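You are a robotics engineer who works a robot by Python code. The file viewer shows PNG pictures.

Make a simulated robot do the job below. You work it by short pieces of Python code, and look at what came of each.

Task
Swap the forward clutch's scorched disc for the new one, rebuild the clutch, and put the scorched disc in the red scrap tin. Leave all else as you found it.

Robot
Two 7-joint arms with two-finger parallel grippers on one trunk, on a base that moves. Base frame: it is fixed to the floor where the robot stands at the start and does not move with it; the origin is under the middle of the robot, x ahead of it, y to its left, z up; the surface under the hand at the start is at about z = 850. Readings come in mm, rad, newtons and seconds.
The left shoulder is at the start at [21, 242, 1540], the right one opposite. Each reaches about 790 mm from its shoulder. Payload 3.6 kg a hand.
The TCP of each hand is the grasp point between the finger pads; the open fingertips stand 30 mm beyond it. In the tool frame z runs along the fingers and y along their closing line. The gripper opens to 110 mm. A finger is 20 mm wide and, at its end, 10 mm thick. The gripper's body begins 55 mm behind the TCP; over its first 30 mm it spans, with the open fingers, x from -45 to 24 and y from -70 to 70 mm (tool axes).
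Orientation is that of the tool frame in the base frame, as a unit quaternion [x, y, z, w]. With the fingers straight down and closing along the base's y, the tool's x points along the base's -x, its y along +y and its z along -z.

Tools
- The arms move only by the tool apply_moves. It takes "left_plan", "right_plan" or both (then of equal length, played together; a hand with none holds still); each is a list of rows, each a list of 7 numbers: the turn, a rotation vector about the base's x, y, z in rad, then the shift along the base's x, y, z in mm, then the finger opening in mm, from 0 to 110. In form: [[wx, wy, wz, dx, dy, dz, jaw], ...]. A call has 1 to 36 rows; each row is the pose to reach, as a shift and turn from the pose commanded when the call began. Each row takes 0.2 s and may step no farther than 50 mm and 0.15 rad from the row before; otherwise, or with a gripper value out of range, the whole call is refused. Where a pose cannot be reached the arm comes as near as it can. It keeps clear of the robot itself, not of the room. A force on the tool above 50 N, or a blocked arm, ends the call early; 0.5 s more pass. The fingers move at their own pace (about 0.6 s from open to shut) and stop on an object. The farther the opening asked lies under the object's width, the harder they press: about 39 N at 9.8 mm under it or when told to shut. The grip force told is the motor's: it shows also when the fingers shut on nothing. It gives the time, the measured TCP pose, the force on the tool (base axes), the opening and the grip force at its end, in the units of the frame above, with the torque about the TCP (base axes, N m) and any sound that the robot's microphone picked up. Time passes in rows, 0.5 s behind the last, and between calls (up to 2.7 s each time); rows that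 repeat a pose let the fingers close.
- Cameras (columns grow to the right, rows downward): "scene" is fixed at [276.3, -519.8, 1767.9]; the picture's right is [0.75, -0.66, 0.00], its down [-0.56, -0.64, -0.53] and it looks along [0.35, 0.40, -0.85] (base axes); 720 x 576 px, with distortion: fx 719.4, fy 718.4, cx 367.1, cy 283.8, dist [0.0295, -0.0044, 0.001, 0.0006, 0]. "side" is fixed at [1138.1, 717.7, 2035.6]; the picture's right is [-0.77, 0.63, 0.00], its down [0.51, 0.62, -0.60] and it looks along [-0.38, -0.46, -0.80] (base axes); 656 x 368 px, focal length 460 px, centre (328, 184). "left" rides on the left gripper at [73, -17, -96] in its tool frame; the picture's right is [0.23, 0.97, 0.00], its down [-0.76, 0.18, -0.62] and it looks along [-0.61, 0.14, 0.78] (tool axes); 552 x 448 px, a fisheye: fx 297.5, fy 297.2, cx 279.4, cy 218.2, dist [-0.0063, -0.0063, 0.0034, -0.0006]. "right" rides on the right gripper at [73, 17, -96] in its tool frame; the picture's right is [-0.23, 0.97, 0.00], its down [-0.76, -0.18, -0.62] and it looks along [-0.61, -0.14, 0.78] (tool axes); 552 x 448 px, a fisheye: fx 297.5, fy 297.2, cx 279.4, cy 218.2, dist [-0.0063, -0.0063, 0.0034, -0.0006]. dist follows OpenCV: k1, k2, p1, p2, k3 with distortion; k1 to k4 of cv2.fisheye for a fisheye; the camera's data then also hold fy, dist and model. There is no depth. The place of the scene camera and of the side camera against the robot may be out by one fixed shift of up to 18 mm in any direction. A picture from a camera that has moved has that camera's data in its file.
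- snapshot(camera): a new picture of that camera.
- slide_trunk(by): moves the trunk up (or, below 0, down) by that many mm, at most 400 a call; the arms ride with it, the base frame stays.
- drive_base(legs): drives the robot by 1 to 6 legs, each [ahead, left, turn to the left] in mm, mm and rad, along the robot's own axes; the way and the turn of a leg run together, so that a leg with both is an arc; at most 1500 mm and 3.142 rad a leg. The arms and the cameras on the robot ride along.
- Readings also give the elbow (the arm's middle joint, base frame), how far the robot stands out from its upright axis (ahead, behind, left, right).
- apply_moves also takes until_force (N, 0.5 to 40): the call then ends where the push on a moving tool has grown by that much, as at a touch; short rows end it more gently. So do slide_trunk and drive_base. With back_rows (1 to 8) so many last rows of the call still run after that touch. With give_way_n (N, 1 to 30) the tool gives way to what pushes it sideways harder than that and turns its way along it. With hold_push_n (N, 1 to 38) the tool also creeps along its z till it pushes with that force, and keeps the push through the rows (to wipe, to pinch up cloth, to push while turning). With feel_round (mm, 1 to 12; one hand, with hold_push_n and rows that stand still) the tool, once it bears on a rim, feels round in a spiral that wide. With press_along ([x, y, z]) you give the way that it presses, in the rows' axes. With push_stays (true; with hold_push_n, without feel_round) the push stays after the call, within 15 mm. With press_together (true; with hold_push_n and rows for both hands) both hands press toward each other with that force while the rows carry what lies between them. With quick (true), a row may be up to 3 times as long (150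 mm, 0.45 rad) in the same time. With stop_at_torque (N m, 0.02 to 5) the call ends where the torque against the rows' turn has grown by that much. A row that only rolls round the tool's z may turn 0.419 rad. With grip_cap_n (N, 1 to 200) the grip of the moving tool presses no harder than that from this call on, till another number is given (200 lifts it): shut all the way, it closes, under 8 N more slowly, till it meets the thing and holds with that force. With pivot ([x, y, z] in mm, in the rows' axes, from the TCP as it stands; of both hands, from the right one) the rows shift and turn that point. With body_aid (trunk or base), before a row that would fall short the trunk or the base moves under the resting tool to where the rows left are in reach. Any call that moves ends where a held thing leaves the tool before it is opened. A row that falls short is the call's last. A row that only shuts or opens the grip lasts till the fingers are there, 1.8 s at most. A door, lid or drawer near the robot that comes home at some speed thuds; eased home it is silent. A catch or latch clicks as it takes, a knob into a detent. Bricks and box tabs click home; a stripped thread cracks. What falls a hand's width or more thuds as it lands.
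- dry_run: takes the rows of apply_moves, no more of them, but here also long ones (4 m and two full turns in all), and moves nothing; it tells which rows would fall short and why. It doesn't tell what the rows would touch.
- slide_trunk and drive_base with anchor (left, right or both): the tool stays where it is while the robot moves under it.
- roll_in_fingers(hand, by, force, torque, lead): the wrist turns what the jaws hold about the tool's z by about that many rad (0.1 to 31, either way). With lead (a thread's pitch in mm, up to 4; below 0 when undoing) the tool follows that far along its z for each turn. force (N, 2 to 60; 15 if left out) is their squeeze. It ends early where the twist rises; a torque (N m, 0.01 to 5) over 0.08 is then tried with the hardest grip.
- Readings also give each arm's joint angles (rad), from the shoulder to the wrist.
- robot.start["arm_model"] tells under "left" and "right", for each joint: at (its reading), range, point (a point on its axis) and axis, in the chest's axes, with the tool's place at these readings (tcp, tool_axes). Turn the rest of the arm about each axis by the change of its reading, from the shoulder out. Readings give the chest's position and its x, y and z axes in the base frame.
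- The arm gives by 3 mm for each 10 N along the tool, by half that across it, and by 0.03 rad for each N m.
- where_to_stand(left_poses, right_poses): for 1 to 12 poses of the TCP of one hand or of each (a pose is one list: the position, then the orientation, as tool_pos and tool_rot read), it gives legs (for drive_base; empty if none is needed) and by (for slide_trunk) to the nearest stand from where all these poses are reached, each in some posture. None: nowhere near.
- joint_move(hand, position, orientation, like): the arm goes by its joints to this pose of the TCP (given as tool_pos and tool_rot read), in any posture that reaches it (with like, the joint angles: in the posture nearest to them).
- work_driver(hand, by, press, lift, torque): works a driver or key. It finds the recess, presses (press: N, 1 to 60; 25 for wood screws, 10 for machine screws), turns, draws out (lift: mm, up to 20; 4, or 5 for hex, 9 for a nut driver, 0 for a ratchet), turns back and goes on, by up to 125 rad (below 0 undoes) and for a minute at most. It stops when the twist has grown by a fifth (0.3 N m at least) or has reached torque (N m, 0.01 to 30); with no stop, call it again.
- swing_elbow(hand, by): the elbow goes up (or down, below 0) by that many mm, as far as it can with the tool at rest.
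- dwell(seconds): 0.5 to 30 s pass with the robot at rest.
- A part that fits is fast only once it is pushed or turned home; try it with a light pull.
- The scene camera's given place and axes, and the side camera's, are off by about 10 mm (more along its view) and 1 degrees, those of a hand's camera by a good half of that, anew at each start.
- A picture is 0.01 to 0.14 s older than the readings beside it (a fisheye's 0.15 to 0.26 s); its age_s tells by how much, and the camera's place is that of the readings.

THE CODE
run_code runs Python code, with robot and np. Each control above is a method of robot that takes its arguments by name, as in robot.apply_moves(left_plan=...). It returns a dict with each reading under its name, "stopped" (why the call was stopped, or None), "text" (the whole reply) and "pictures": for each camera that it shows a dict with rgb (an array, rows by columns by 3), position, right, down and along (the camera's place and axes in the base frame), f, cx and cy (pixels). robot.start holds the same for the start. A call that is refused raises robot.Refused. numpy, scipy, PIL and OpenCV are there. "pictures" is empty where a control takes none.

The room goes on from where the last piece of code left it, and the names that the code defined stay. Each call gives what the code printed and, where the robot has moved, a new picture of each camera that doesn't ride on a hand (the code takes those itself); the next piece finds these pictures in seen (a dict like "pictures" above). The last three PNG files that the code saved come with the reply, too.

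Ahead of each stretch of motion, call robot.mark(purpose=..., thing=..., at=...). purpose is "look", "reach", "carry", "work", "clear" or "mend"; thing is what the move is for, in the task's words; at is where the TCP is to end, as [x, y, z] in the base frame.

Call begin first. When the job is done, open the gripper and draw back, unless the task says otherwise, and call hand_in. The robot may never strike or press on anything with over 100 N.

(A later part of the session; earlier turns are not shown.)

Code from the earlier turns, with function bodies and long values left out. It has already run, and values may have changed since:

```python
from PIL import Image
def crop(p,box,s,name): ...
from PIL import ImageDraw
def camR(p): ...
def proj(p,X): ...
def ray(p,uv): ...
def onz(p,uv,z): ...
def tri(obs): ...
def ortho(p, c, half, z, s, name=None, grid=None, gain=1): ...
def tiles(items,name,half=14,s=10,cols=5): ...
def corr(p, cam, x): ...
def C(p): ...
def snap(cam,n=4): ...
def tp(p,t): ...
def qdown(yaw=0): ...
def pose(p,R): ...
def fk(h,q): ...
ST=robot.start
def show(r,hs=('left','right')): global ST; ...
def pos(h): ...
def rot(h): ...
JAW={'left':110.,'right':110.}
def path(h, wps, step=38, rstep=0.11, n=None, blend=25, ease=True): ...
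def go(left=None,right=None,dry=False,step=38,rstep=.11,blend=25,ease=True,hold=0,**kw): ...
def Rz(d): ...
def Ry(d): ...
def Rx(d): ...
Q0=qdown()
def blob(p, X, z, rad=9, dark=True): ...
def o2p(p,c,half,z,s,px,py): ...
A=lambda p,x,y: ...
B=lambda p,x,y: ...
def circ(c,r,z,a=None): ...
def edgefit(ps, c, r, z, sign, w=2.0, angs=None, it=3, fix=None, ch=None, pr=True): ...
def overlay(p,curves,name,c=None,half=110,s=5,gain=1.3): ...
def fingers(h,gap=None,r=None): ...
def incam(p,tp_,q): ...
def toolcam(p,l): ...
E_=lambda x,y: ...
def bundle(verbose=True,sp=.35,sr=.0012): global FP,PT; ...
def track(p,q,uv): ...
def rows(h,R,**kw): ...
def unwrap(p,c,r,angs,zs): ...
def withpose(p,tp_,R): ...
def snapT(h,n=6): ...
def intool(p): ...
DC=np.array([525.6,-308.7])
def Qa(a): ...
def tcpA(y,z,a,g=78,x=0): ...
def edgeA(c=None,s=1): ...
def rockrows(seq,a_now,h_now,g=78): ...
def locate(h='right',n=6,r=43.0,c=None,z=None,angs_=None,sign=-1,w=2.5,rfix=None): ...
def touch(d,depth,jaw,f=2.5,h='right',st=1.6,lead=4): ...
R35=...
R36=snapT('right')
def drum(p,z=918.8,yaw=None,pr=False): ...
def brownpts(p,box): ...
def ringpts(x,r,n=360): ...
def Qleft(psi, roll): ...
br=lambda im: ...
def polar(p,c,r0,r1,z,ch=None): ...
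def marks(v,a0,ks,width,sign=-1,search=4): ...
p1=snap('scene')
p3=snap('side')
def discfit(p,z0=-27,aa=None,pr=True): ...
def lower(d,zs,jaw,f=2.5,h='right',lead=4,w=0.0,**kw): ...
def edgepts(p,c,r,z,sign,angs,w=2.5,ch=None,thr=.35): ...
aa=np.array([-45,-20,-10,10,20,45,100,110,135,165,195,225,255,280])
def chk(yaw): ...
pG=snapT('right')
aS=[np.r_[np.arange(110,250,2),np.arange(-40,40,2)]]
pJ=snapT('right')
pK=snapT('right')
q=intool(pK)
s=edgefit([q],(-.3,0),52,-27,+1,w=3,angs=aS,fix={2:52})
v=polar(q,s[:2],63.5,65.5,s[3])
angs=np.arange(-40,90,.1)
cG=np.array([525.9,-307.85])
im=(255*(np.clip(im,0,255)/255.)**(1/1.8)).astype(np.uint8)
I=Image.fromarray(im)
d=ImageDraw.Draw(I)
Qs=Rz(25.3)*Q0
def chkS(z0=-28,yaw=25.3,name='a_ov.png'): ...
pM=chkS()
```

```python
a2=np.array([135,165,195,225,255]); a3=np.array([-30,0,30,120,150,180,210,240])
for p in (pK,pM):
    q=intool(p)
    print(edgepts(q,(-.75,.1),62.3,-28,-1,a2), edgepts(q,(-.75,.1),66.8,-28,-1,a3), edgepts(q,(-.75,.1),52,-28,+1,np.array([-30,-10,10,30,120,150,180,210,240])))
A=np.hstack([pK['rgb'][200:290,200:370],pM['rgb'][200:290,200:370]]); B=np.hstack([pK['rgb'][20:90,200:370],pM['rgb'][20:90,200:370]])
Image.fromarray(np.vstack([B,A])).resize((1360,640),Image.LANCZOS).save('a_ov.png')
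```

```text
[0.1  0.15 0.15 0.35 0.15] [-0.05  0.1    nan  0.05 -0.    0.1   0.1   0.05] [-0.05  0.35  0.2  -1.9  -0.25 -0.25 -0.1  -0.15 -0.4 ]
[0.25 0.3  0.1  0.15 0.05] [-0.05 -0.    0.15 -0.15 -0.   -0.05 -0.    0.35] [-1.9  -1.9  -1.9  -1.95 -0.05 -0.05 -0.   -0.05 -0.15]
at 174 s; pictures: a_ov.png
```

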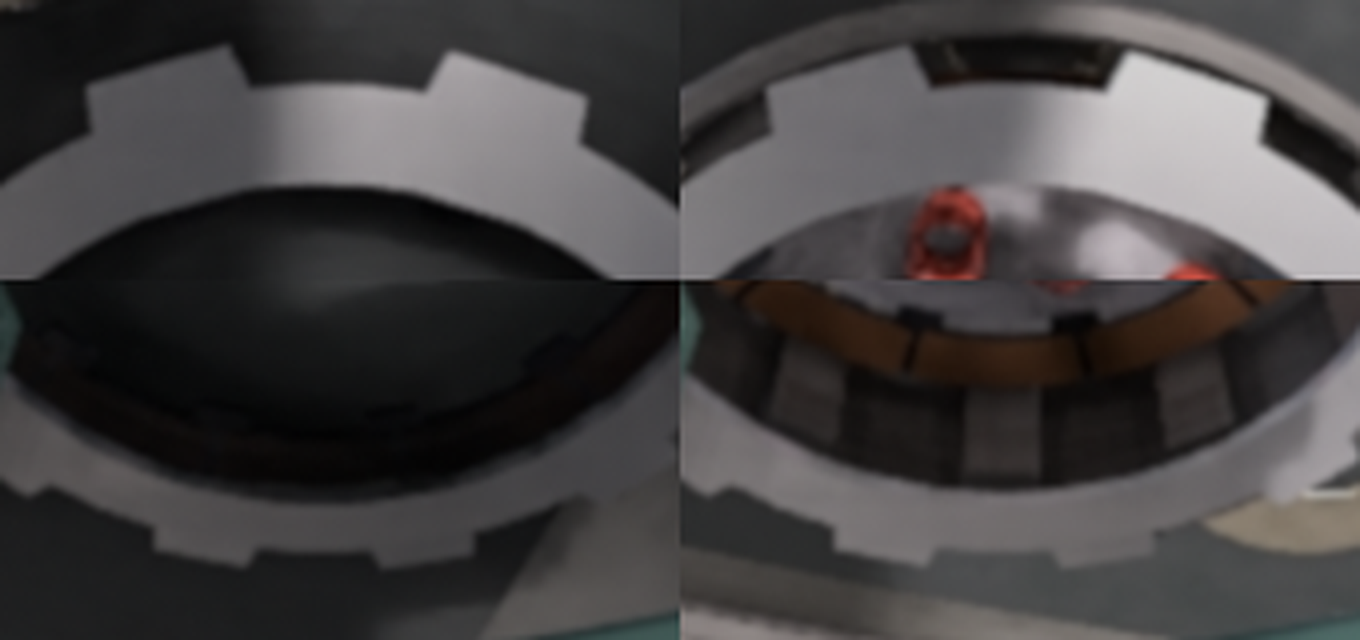

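```python
r=lower((0.9,0.65),[1.5,3,4.5,6,8,10,12,14,16,18,21,25,29,32,34,35.5,37,38.5,40],89,f=2.5,lead=3)
pM=chkS()
q=intool(pM);print(edgepts(q,(-.75,.1),62.3,-28,-1,a2), edgepts(q,(-.75,.1),66.8,-28,-1,a3), edgepts(q,(-.75,.1),52,-28,+1,np.array([-30,-10,10,30,120,150,180,210,240])))
```

```text
t 175.6 stopped=stopped in row 6 (right hand): the force on the tool changed by as much as was asked; the commanded pose now lies on the row's line, as far along as the tool got
 right p=[ 527.4 -307.2  949.2] rot=[ 0.12 -0.23 25.29] F=[-1.1 -0.9  0.3] M=[ 0.11  0.07 -0.01] gap=85.6 gf=0.1
 right joints allow a turn about the tool's z of: [1.745, -5.061]
 stopped in row 6 (right hand): the force on the tool changed by as much as was asked; the commanded pose now lies on the row's line, as far along as the tool got
circle [ -0.73  -0.09  52.   -30.5 ] n 110 mad 0.12
circle [ 526.77 -308.59   73.    917.13] n 69 mad 0.19
circle [ 526.51 -308.43   21.4   899.55] n 60 mad 0.09
held [ 526.72 -307.39  921.2 ]
[0.15 0.25 0.15 0.15 0.25] [ 0.8   0.1   0.35 -0.    0.1  -0.    0.05  0.15] [-1.9  -1.9  -1.9  -1.9  -0.1  -0.05 -0.    0.05 -0.7 ]
at 176 s; pictures: scene, side, a_ov.png
```

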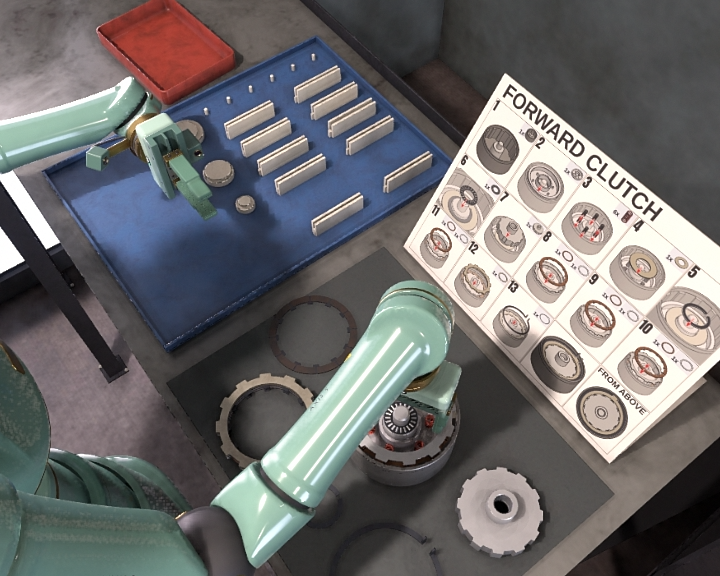

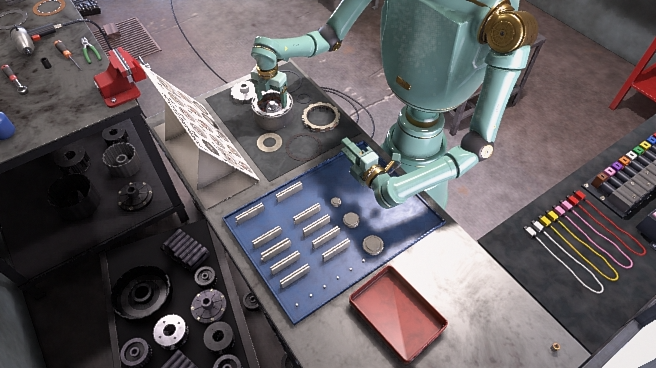

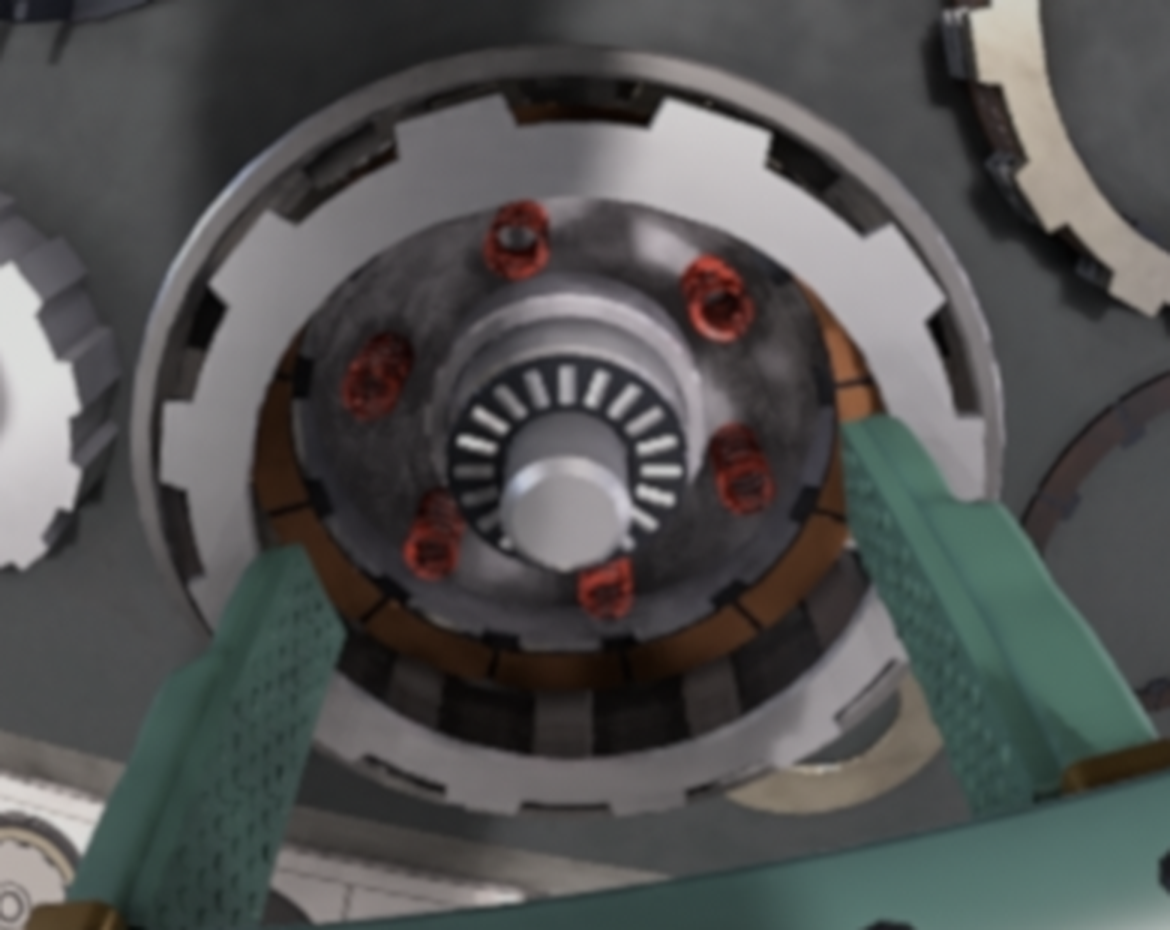

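```python
d=(-.45,-1.15)
R=[[0,0,0,d[0],d[1],0.2,89],[0,0,0,d[0],d[1],-.3,89]]+[[0,0,0,d[0],d[1],-z,89] for z in [1.5,3,5,7,9,11,14,18,22,25,27.5,29,30.5,32,33.5]]
r=rows('right',R,until_force=3)
pM=chkS()
q=intool(pM);print(edgepts(q,(-.75,.1),62.3,-28,-1,a2), edgepts(q,(-.75,.1),66.8,-28,-1,a3), edgepts(q,(-.75,.1),52,-28,+1,np.array([-30,-10,10,30,120,150,180,210,240])))
```

```text
t 179.7 stopped=stopped in row 17 (right hand): the force on the tool changed by as much as was asked; the commanded pose now lies on the row's line, as far along as the tool got
 right p=[ 526.6 -310.   917.1] rot=[ 0.    0.   25.41] F=[-1.3 -0.5  1.5] M=[0.03 0.11 0.02] gap=85.6 gf=0.1
 right joints allow a turn about the tool's z of: [1.571, -5.061]
 stopped in row 17 (right hand): the force on the tool changed by as much as was asked; the commanded pose now lies on the row's line, as far along as the tool got
circle [ -0.73   0.03  52.   -30.42] n 109 mad 0.17
circle [ 526.14 -309.53   73.    916.18] n 70 mad 0.10
circle [ 525.71 -309.5    21.4   898.84] n 60 mad 0.09
held [ 525.92 -310.19  889.1 ]
[ 2.1  -0.35 -0.1  -1.5  -0.  ] [-0.15  0.1   0.15 -1.75 -2.05 -1.95 -2.   -0.05] [-1.9  -1.95 -1.9  -1.95 -0.2  -0.15 -0.1  -0.05 -0.85]
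at 180 s; pictures: scene, side, a_ov.png
```

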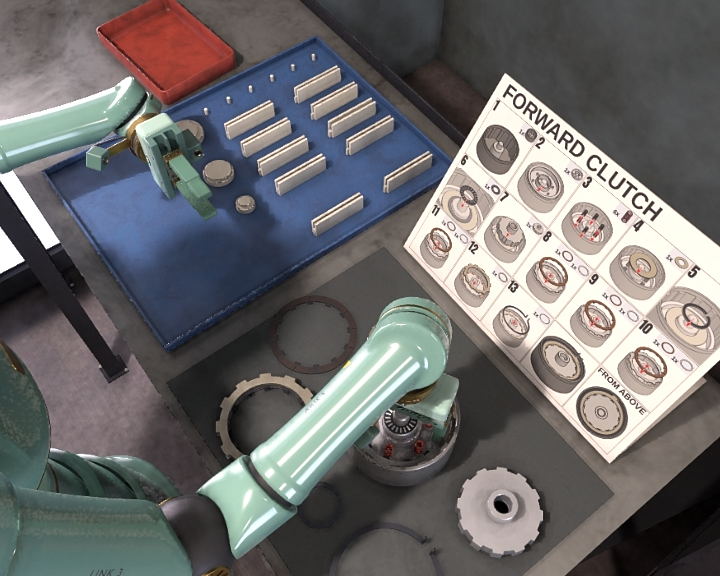

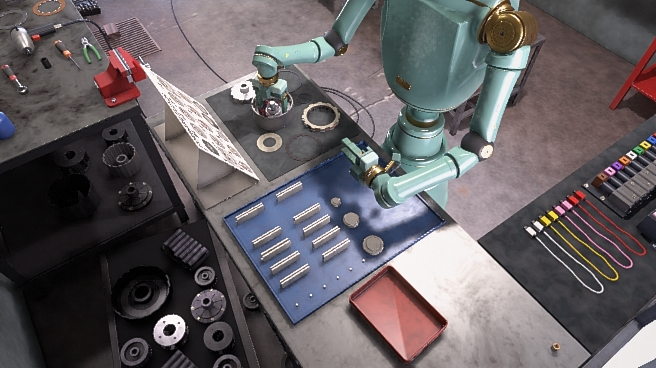

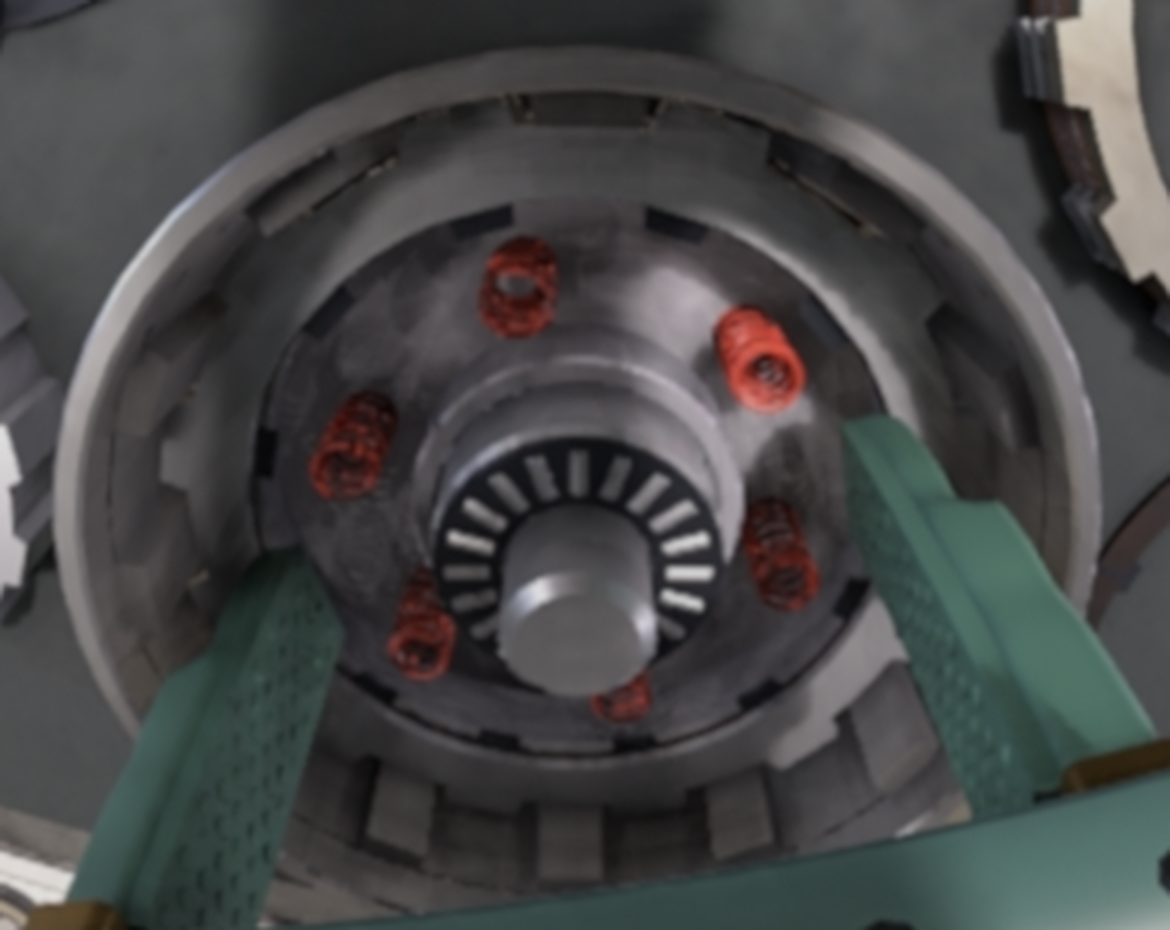

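```python
robot.mark(purpose='clear',thing='steel plate',at=[526,-309,962])
r=rows('right',[[0,0,0,0,0,0,81],[0,0,0,0,0,1.5,81],[0,0,0,0,0,10,81]])
robot.mark(purpose='reach',thing='spring retainer',at=[611.1,-213.7,883.5])
Qr=Rz(-5.4)*Q0
p0=pos('right')
r=go(right=[((p0[0],p0[1],966),Rz(20)*Q0,81),((611,-213.7,966),Qr,92),((611,-213.7,896),Qr,92)],blend=16,hold=2)
pN=snapT('right'); q=intool(pN)
aRt=[np.r_[np.arange(110,250,2),np.arange(-40,40,2)]]
s=edgefit([q],(0,0),43,-39.5,-1,w=3.5,angs=aRt,fix={2:43})
s0=edgefit([intool(R36)],(0,0),43,-27,-1,w=3.5,angs=aRt,fix={2:43})
overlay(q,[circ(s,43,s[3])],'a_ov2.png',c=(284,160),half=145,s=4,gain=1.3)
```

```text
t 180.9 stopped=None
 right p=[ 524.9 -308.8  927.4] rot=[ 0.    0.   25.41] F=[ 0.8 -1.   0.2] M=[ 0.    0.   -0.05] gap=81.3 gf=0.0
 right joints allow a turn about the tool's z of: [1.571, -5.061]
t 183.8 stopped=None
 right p=[ 613.5 -212.9  896.4] rot=[ 0.    0.   -5.62] F=[-0.5 -0.6  0.1] M=[-0.02  0.01  0.03] gap=91.5 gf=0.1
 left_mean force: [0.09, -0.03, -0.07]
 right_mean force: [0.25, -0.01, -0.15]
 right joints allow a turn about the tool's z of: [0.524, -5.76]
circle [ -1.59  -1.71  43.   -41.32] n 110 mad 0.11
circle [  0.33   0.46  43.   -27.41] n 110 mad 0.09
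at 184 s; pictures: scene, side, a_ov2.png
```

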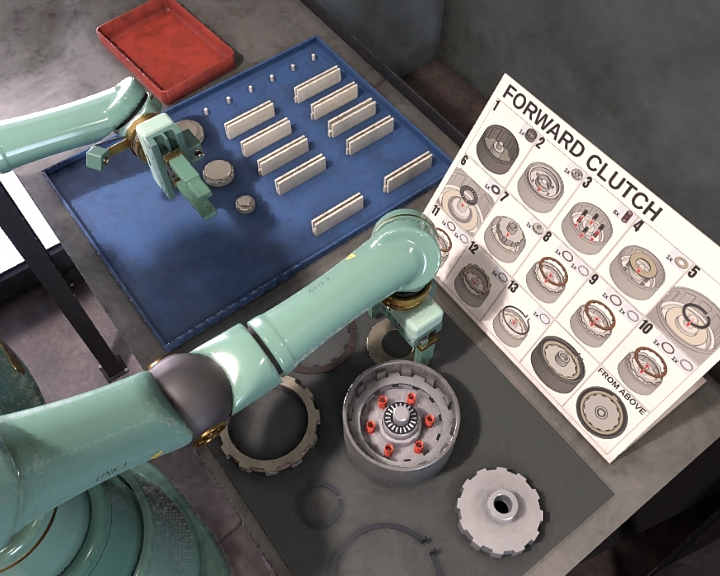

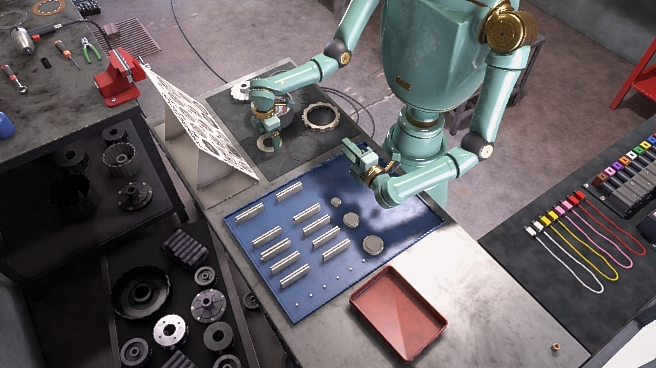

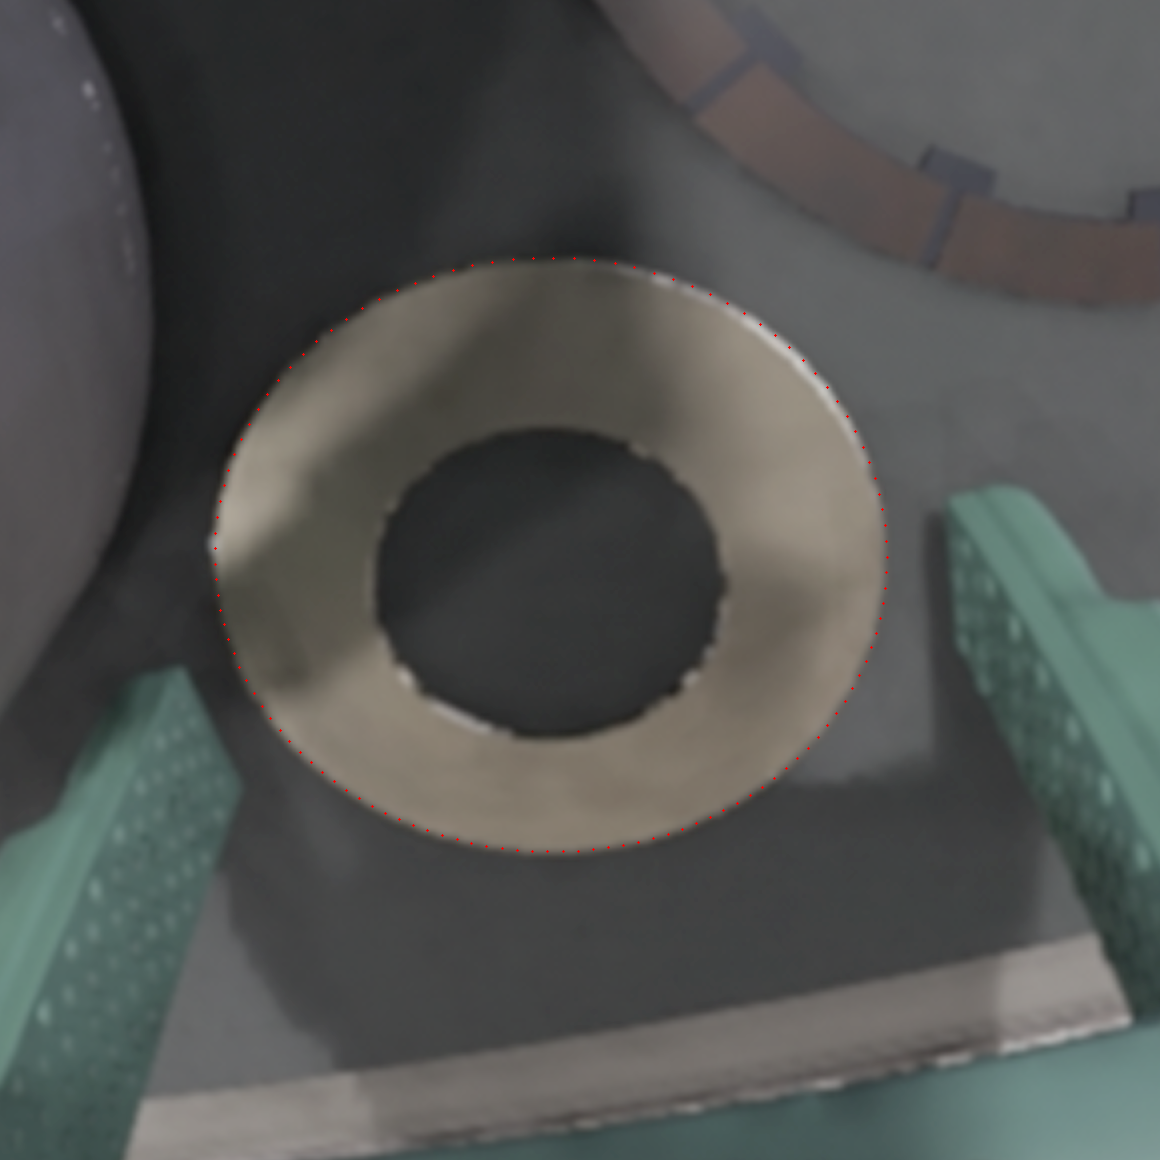

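```python
r=lower((-1.7,-1.6),[2,4.5,7,9.5,11.5,13,14.5,16,17.5],92,f=2.5,lead=5)
pN=snapT('right'); q=intool(pN)
s=edgefit([q],(0,0),43,-27.5,-1,w=3.5,angs=aRt,fix={2:43})
```

```text
t 186.0 stopped=stopped in row 8 (right hand): the force on the tool changed by as much as was asked; the commanded pose now lies on the row's line, as far along as the tool got
 right p=[ 611.6 -214.3  883. ] rot=[ 0.    0.   -5.62] F=[-0.3 -1.1  0.7] M=[0.04 0.03 0.01] gap=91.5 gf=0.1
 right joints allow a turn about the tool's z of: [0.524, -5.76]
 stopped in row 8 (right hand): the force on the tool changed by as much as was asked; the commanded pose now lies on the row's line, as far along as the tool got
circle [  0.19   1.38  43.   -27.38] n 110 mad 0.10
at 186 s; pictures: scene, side
```

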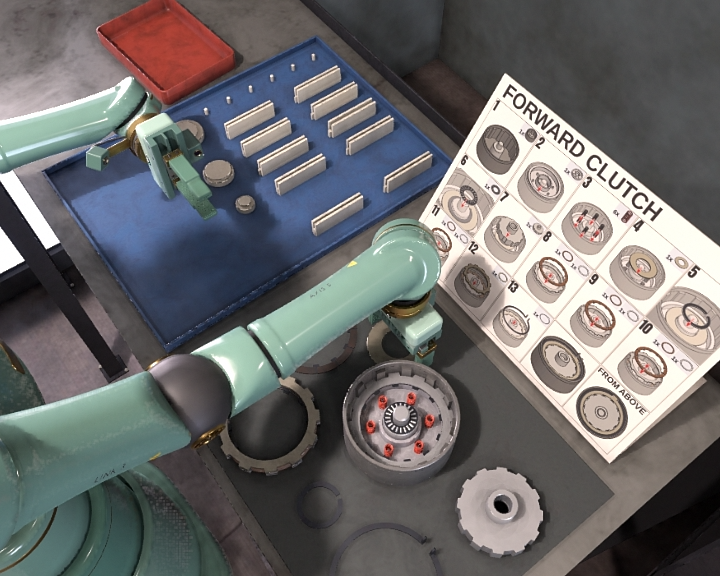

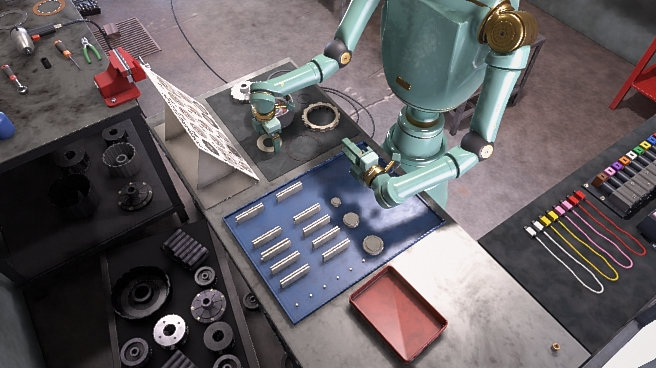

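```python
r=rows('right',[[0,0,0,0,0,0,81]])
pN=snapT('right'); q=intool(pN)
s=edgefit([q],(0,0),43,-27.5,-1,w=3.5,angs=aRt,fix={2:43})
if 84<r['right_finger_gap']<86 and s[3]>-28:
    robot.mark(purpose='carry',thing='spring retainer',at=[525.8,-308.7,920.5])
    p0=pos('right')
    r=go(right=[((p0[0],p0[1],968),None,None),((525.6,-309,970),None,None),((525.6,-309,940),None,None)],step=32,blend=14,hold=2)
    pO=snapT('right'); q=intool(pO)
    s=edgefit([q],(0,0),43,-27.5,-1,w=2.5,angs=aRt,fix={2:43})
    s1=edgefit([q],(0,0),23,s[3],+1,w=2.5,angs=[np.arange(100,260,4)],fix={3:s[3]})
    yaw=-5.5
    a=edgefit([pO],DC,73,918.3,-1,w=3,angs=[np.arange(110,250,2)+yaw],fix={2:73})
    print('held',pos('right')+Rz(yaw).apply([s[0],s[1],s[3]]))
    overlay(pO,[circ(a,73,a[3]),circ(a,21.4,900)],'a_ov2.png',c=(284,160),half=160,s=3,gain=1.3)
```

```text
t 186.4 stopped=None
 right p=[ 611.8 -216.3  883.2] rot=[ 0.    0.11 -5.62] F=[-0.6 -0.2  1.1] M=[ 0.05 -0.06  0.  ] gap=84.7 gf=15.9
 left_mean force: [0.32, 0.07, -0.18]
 right_mean force: [-0.23, -0.3, 1.69]
 right joints allow a turn about the tool's z of: [0.524, -5.76]
circle [  0.11   0.32  43.   -27.27] n 110 mad 0.11
t 188.3 stopped=stopped in row 8 (right hand): the held thing left the tool; the commanded pose is now the measured one
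 right p=[ 572.9 -256.8  971.8] rot=[ 0.   -0.57 -5.62] F=[-0.1  0.2 -0.4] M=[-0.02  0.02  0.  ] gap=81.2 gf=0.1
 right joints allow a turn about the tool's z of: [1.047, -5.76]
 stopped in row 8 (right hand): the held thing left the tool; the commanded pose is now the measured one
circle [ -3.96   0.73  43.   -19.04] n 55 mad 0.48
circle [  0.24  -0.09  19.76 -19.04] n 37 mad 0.35
circle [ 527.78 -308.58   73.    918.67] n 46 mad 0.09
held [ 569.03 -255.7   952.76]
at 188 s; pictures: scene, side, a_ov2.png
```

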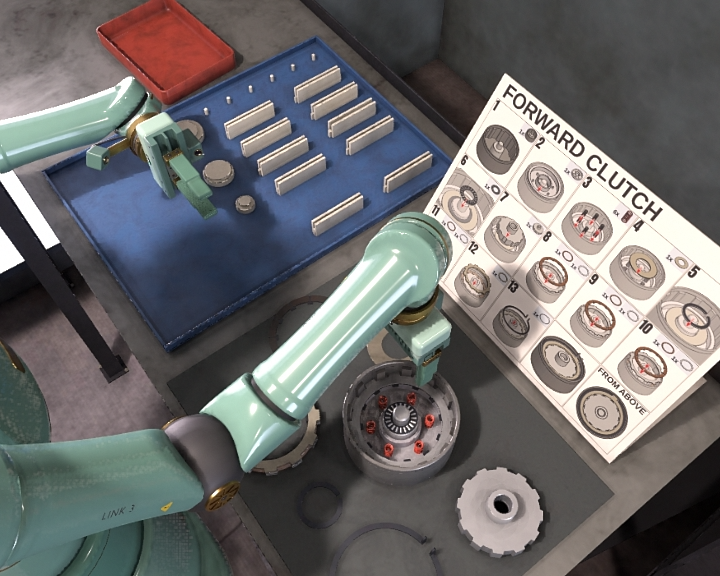

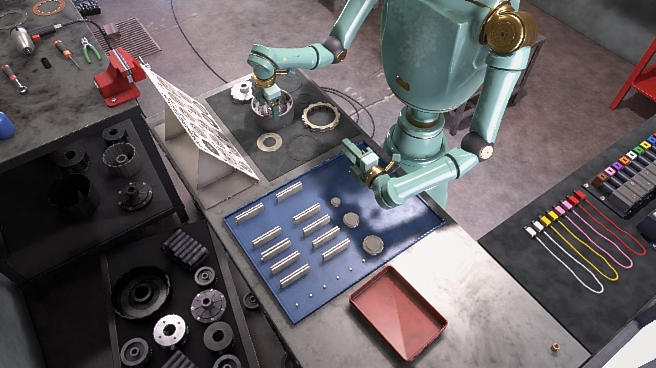

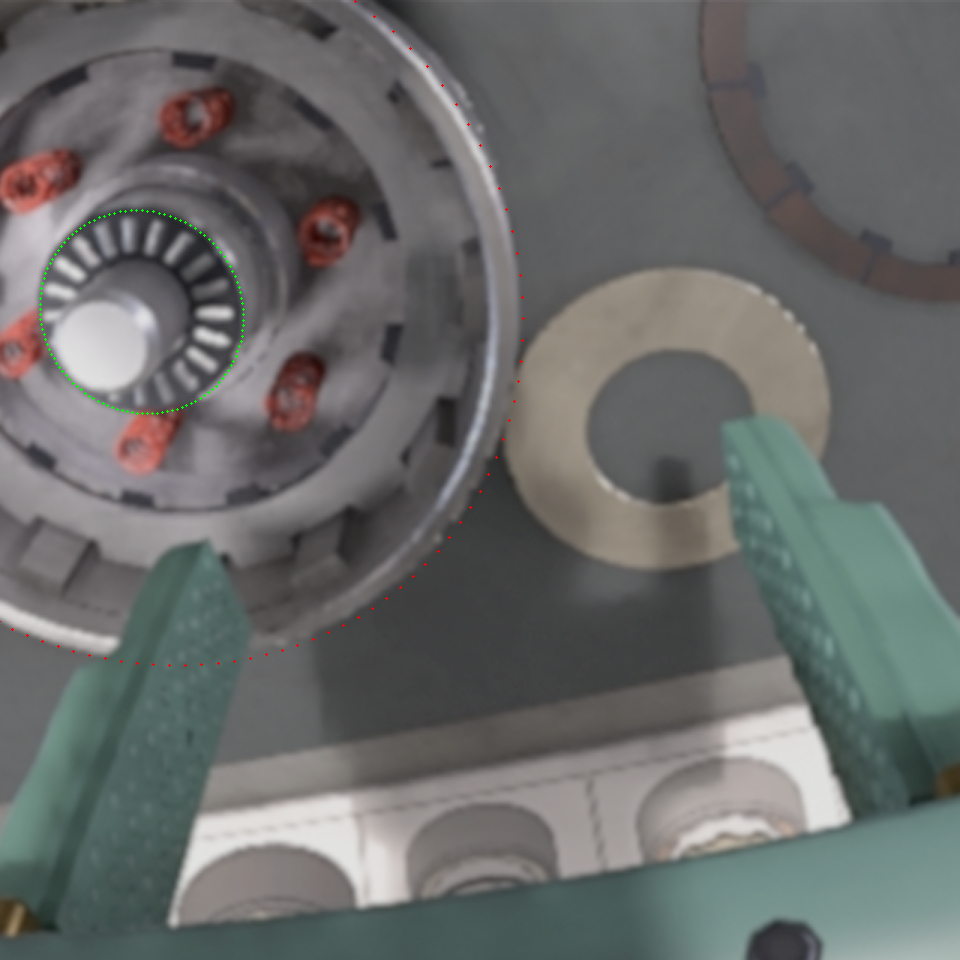

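```python
print(ST['text'][-900:])
s=edgefit([pO],(611.8,-216),43,856,-1,w=6,angs=[np.r_[np.arange(110,215,2),np.arange(-70,20,2)]],fix={2:43},it=5)
print(s)
for n in ['R34','R35','R36']:
    p=globals()[n]; print(n,p['tp']); edgefit([intool(p)],(0,0),43,-28,-1,w=2.5,angs=aRt,fix={2:43})
A=np.hstack([R35['rgb'][50:280,140:440],pN['rgb'][50:280,140:440]])
Image.fromarray(A).resize((1500,575),Image.LANCZOS).save('a_ov.png')
ortho(C(pO),s[:2],60,s[3],7,'a_ov2.png',grid=20,gain=1.3)
```

```text
ment: [0.01, 0.05, 0.05]
left_finger_gap: 30.0
left_finger_force: 0.1
left_joint angles: [0.438, 0.314, -0.389, 1.244, 2.508, -1.682, 0.452]
left_elbow: [245.3, 326.8, 1046.0]
right_tool_pos: [572.9, -256.8, 971.8]
right_tool_rot: [0.049, 0.999, 0.0, 0.005]
right_ft_force: [-0.1, 0.2, -0.4]
right_moment: [-0.02, 0.02, 0.0]
right_finger_gap: 81.2
right_finger_force: 0.1
right_joint angles: [0.609, 0.03, 0.012, 1.463, 2.033, 2.676, 2.093]
right_elbow: [299.6, -251.2, 1065.2]
right joints allow a turn about the tool's z of: [1.047, -5.76]
trunk travel left (down, up): [-429.0, 334.0]
robot x, y, heading: [69.9, 0.1, -0.001]
stands out: [559.0, 302.0, 397.0, 314.0]
chest position: [89.9, 1.3, 1314.1]
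chest axes: [[0.9983, -0.0013, -0.0579], [0.0012, 1.0, -0.0008], [0.0579, 0.0007, 0.9983]]
stopped in row 8 (right hand): the held thing left the tool; the commanded pose is now the measured one
circle [ 610.4  -214.98   43.    857.38] n 98 mad 0.11
[ 610.4  -214.98   43.    857.38]
R34 [ 524.8 -309.6  919.4]
circle [  0.63  -0.02  43.   -28.3 ] n 110 mad 0.28
R35 [ 525.8 -309.3  933.6]
circle [  0.51   0.05  43.   -28.01] n 105 mad 0.20
R36 [ 611.1 -213.7  883.5]
circle [  0.32   0.45  43.   -27.38] n 110 mad 0.10
at 188 s; pictures: a_ov.png, a_ov2.png
```

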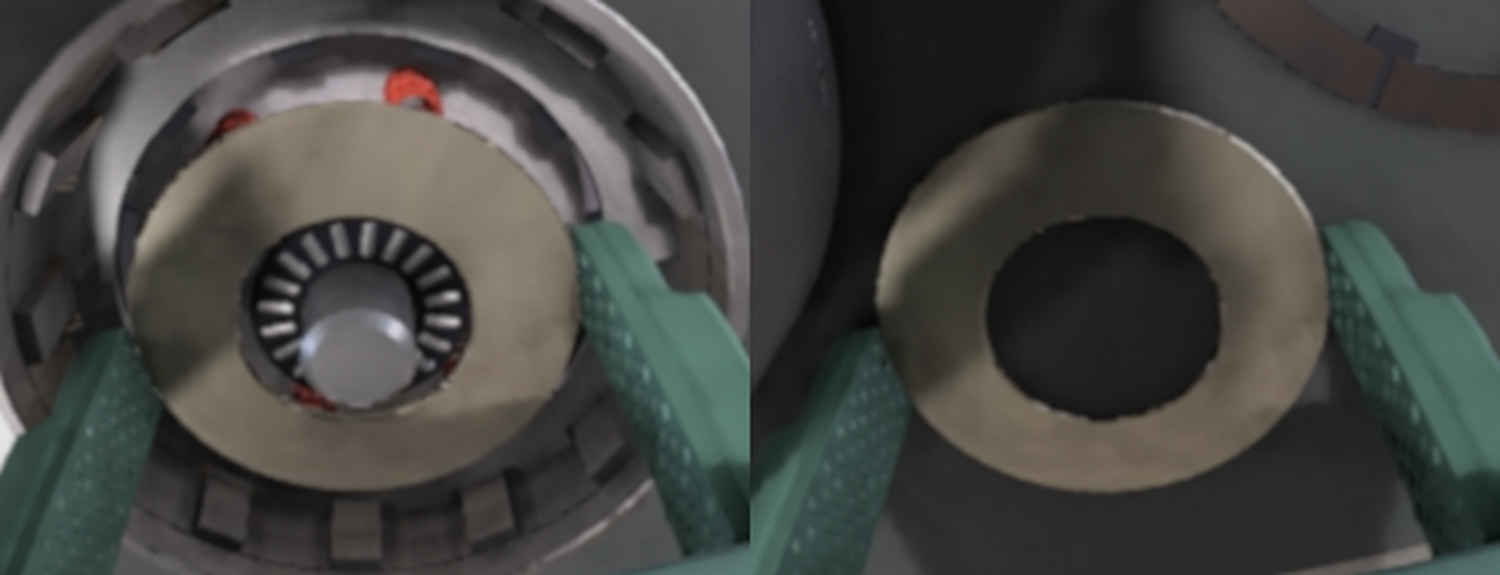

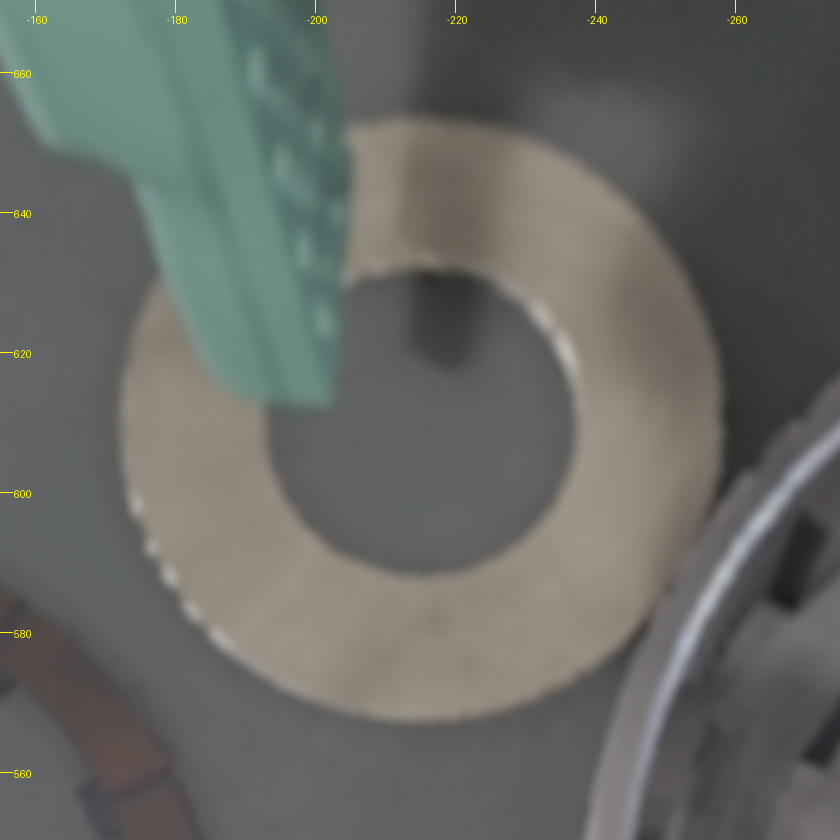

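```python
p3b=snap('side',6); p1b=snap('scene',6)
def cen(p,box):
    g=p['rgb'][box[1]:box[3],box[0]:box[2]].astype(float); m=np.clip((g[...,0]-g[...,2])-8,0,12)*(g.mean(2)>70)
    yy,xx=np.mgrid[box[1]:box[3],box[0]:box[2]]; return (m*xx).sum()/m.sum(),(m*yy).sum()/m.sum(),m.sum()
print(cen(p3,(252,130,288,156)),cen(p3b,(252,130,288,156)))
A=np.hstack([p3['rgb'][120:165,245:295],p3b['rgb'][120:165,245:295]]); Image.fromarray(A).resize((1200,540),Image.LANCZOS).save('a_ov.png')
A=np.hstack([p1['rgb'][305:375,355:440],p1b['rgb'][305:375,355:440]]); Image.fromarray(A).resize((1360,560),Image.LANCZOS).save('a_ov2.png')
```

```text
(np.float64(267.3799181617878), np.float64(142.21592697513378), np.float64(3177.0)) (np.float64(269.1487649181238), np.float64(142.01915070774353), np.float64(3603.0))
at 188 s; pictures: a_ov.png, a_ov2.png
```

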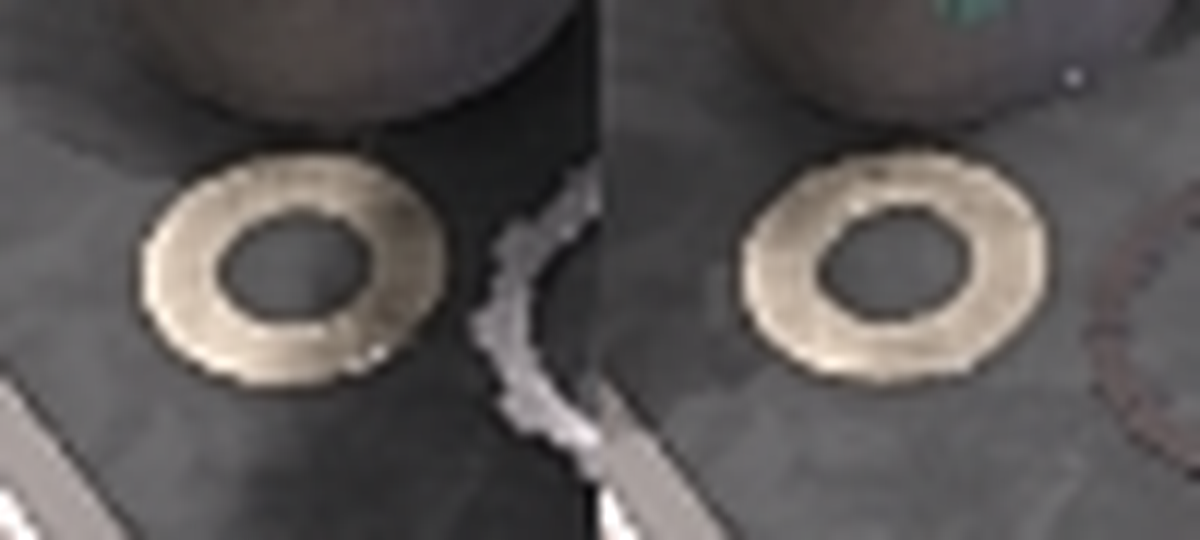

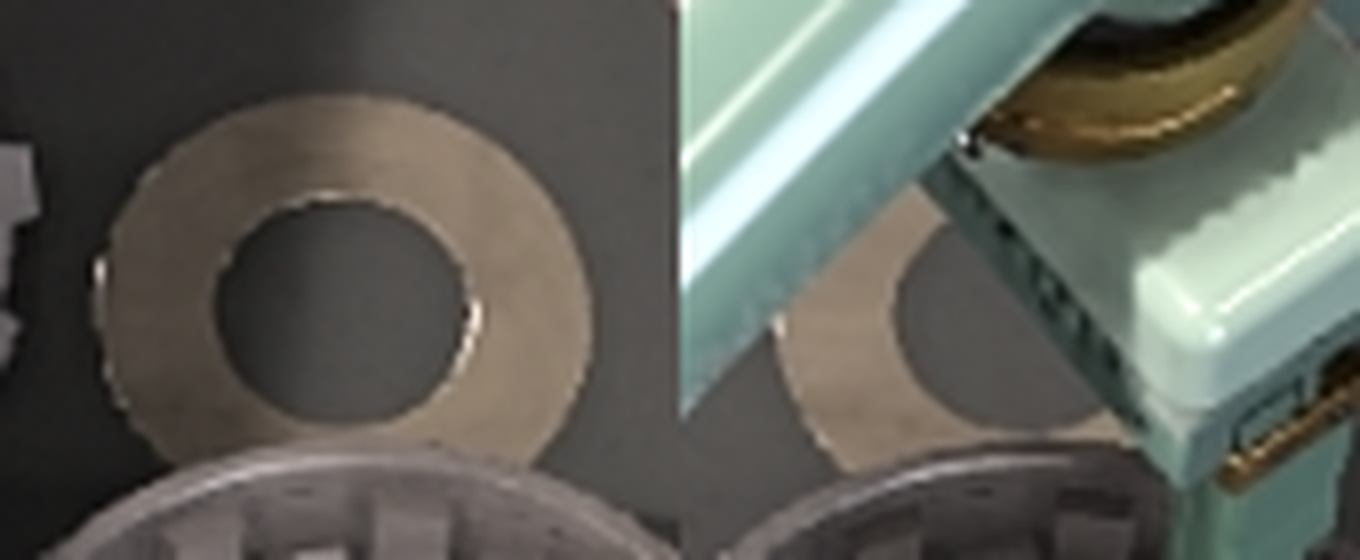

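```python
robot.mark(purpose='mend',thing='spring retainer',at=[611.5,-214.3,883])
JAW['right']=81
r=go(right=[((611,-214.3,960),Qr,92),((611,-214.3,892),Qr,92)],blend=14,hold=2)
pN=snapT('right'); q=intool(pN)
s=edgefit([q],(0,0),43,-37,-1,w=3.5,angs=aRt,fix={2:43})
```

```text
t 189.7 stopped=None
 right p=[ 609.9 -214.8  890.5] rot=[ 0.11 -0.11 -5.73] F=[-0.2 -0.5  0.1] M=[ 0.   -0.01 -0.02] gap=91.9 gf=0.0
 left_mean force: [0.23, 0.53, -0.06]
 right_mean force: [0.42, 0.1, -0.24]
 right joints allow a turn about the tool's z of: [0.524, -5.76]
circle [  1.17  -0.06  43.   -35.02] n 110 mad 0.10
at 190 s; pictures: scene, side
```

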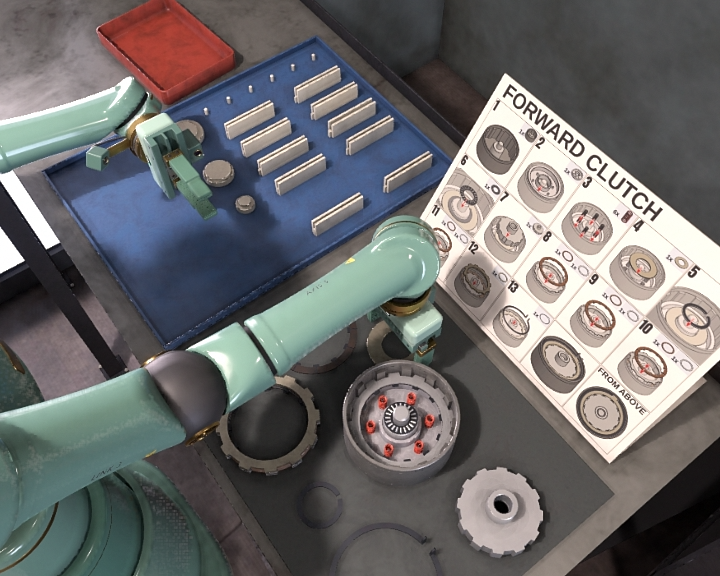

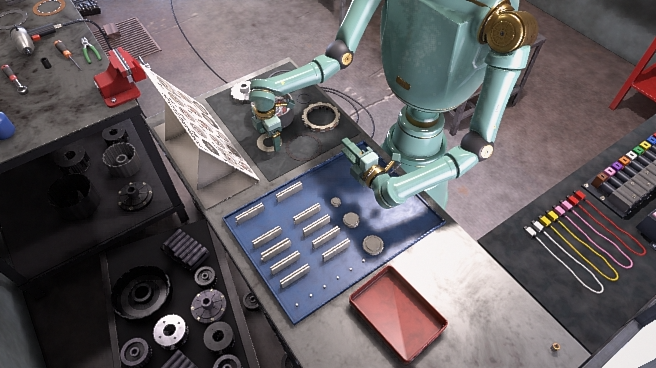

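```python
r=lower((0.7,0.0),[2,4,6,7.5,9,10.5,12],92,f=4,lead=4)
r=rows('right',[[0,0,0,0,0,0,82.3]])
pN2=snapT('right'); q=intool(pN2)
s=edgefit([q],(0,0),43,-27.5,-1,w=3.5,angs=aRt,fix={2:43})
a4=np.array([-45,-25,0,25,45,105,120,150,180,210,240,255,270])
print(edgepts(q,(0.2,0.3),43,-27.3,-1,a4))
print(edgepts(intool(R35),(0.2,0.3),43,-27.3,-1,a4))
print(edgepts(intool(R36),(0.2,0.3),43,-27.3,-1,a4))
```

```text
t 191.7 stopped=stopped in row 7 (right hand): the force on the tool changed by as much as was asked; the commanded pose now lies on the row's line, as far along as the tool got
 right p=[ 611.1 -216.3  883.1] rot=[ 0.11 -0.23 -5.5 ] F=[ 0.9 -0.5  1.9] M=[-0.09  0.03  0.03] gap=91.9 gf=0.0
 right joints allow a turn about the tool's z of: [0.524, -5.76]
 stopped in row 7 (right hand): the force on the tool changed by as much as was asked; the commanded pose now lies on the row's line, as far along as the tool got
t 192.2 stopped=None
 right p=[ 610.4 -218.1  883. ] rot=[ 0.   -0.11 -5.62] F=[0.3 0.6 1.9] M=[-0.01  0.04  0.02] gap=84.9 gf=11.2
 left_mean force: [0.05, -0.06, -0.11]
 right_mean force: [0.42, 0.48, 1.41]
 right joints allow a turn about the tool's z of: [0.524, -5.76]
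circle [  0.11   0.45  43.   -27.36] n 110 mad 0.11
[-0.05 -0.   -0.3  -0.25 -0.2  -0.    0.3   0.3  -0.5  -0.3  -0.05 -0.2  -0.9 ]
[-0.1  -0.3  -0.5  -0.25 -0.2  -0.6  -1.1  -0.05  2.05 -0.05  0.35  1.25 -1.95]
[-0.15  0.05  0.05 -0.15 -0.   -0.    0.05 -0.   -0.25 -0.4  -0.15 -0.35 -2.  ]
at 192 s; pictures: scene, side
```

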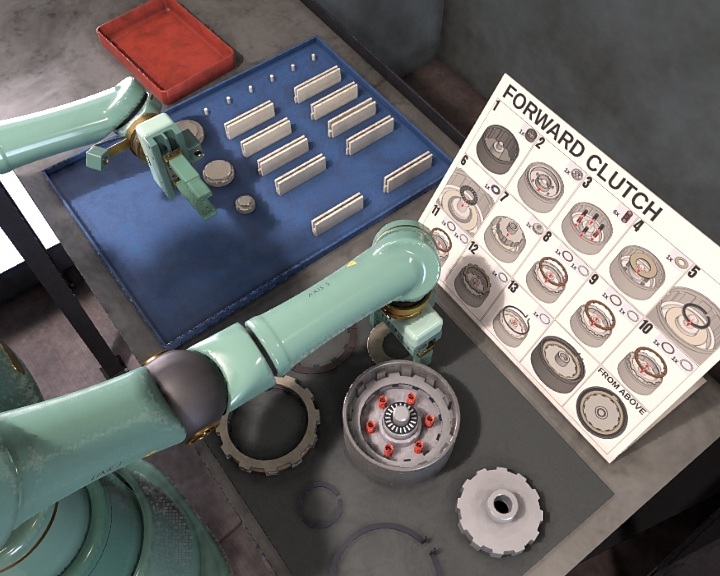

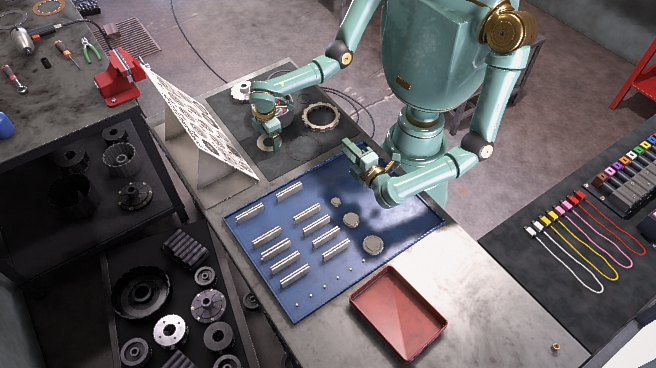

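```python
robot.mark(purpose='carry',thing='spring retainer',at=[525.8,-308.7,920.5])
r=rows('right',[[0,0,0,0,0,z,82.3] for z in (1,2.5,5,9,13,13)])
pN3=snapT('right'); q=intool(pN3)
s=edgefit([q],(0,0),43,-27.5,-1,w=3.5,angs=aRt,fix={2:43})
print(edgepts(q,(0.2,0.3),43,-27.3,-1,a4))
A=np.hstack([pN2['rgb'][50:280,140:440],pN3['rgb'][50:280,140:440]])
Image.fromarray(A).resize((1500,575),Image.LANCZOS).save('a_ov.png')
```

```text
t 193.5 stopped=None
 right p=[ 611.2 -214.5  896.7] rot=[ 0.11 -0.23 -5.62] F=[ 0.6 -0.3 -1.2] M=[-0.02  0.   -0.02] gap=84.9 gf=11.4
 right joints allow a turn about the tool's z of: [0.524, -5.76]
circle [ -0.08   0.48  43.   -27.17] n 110 mad 0.10
[-0.15 -0.   -0.35 -0.25 -0.2  -0.    0.3   0.35  0.35 -0.   -0.05 -0.25  0.15]
at 194 s; pictures: scene, side, a_ov.png
```

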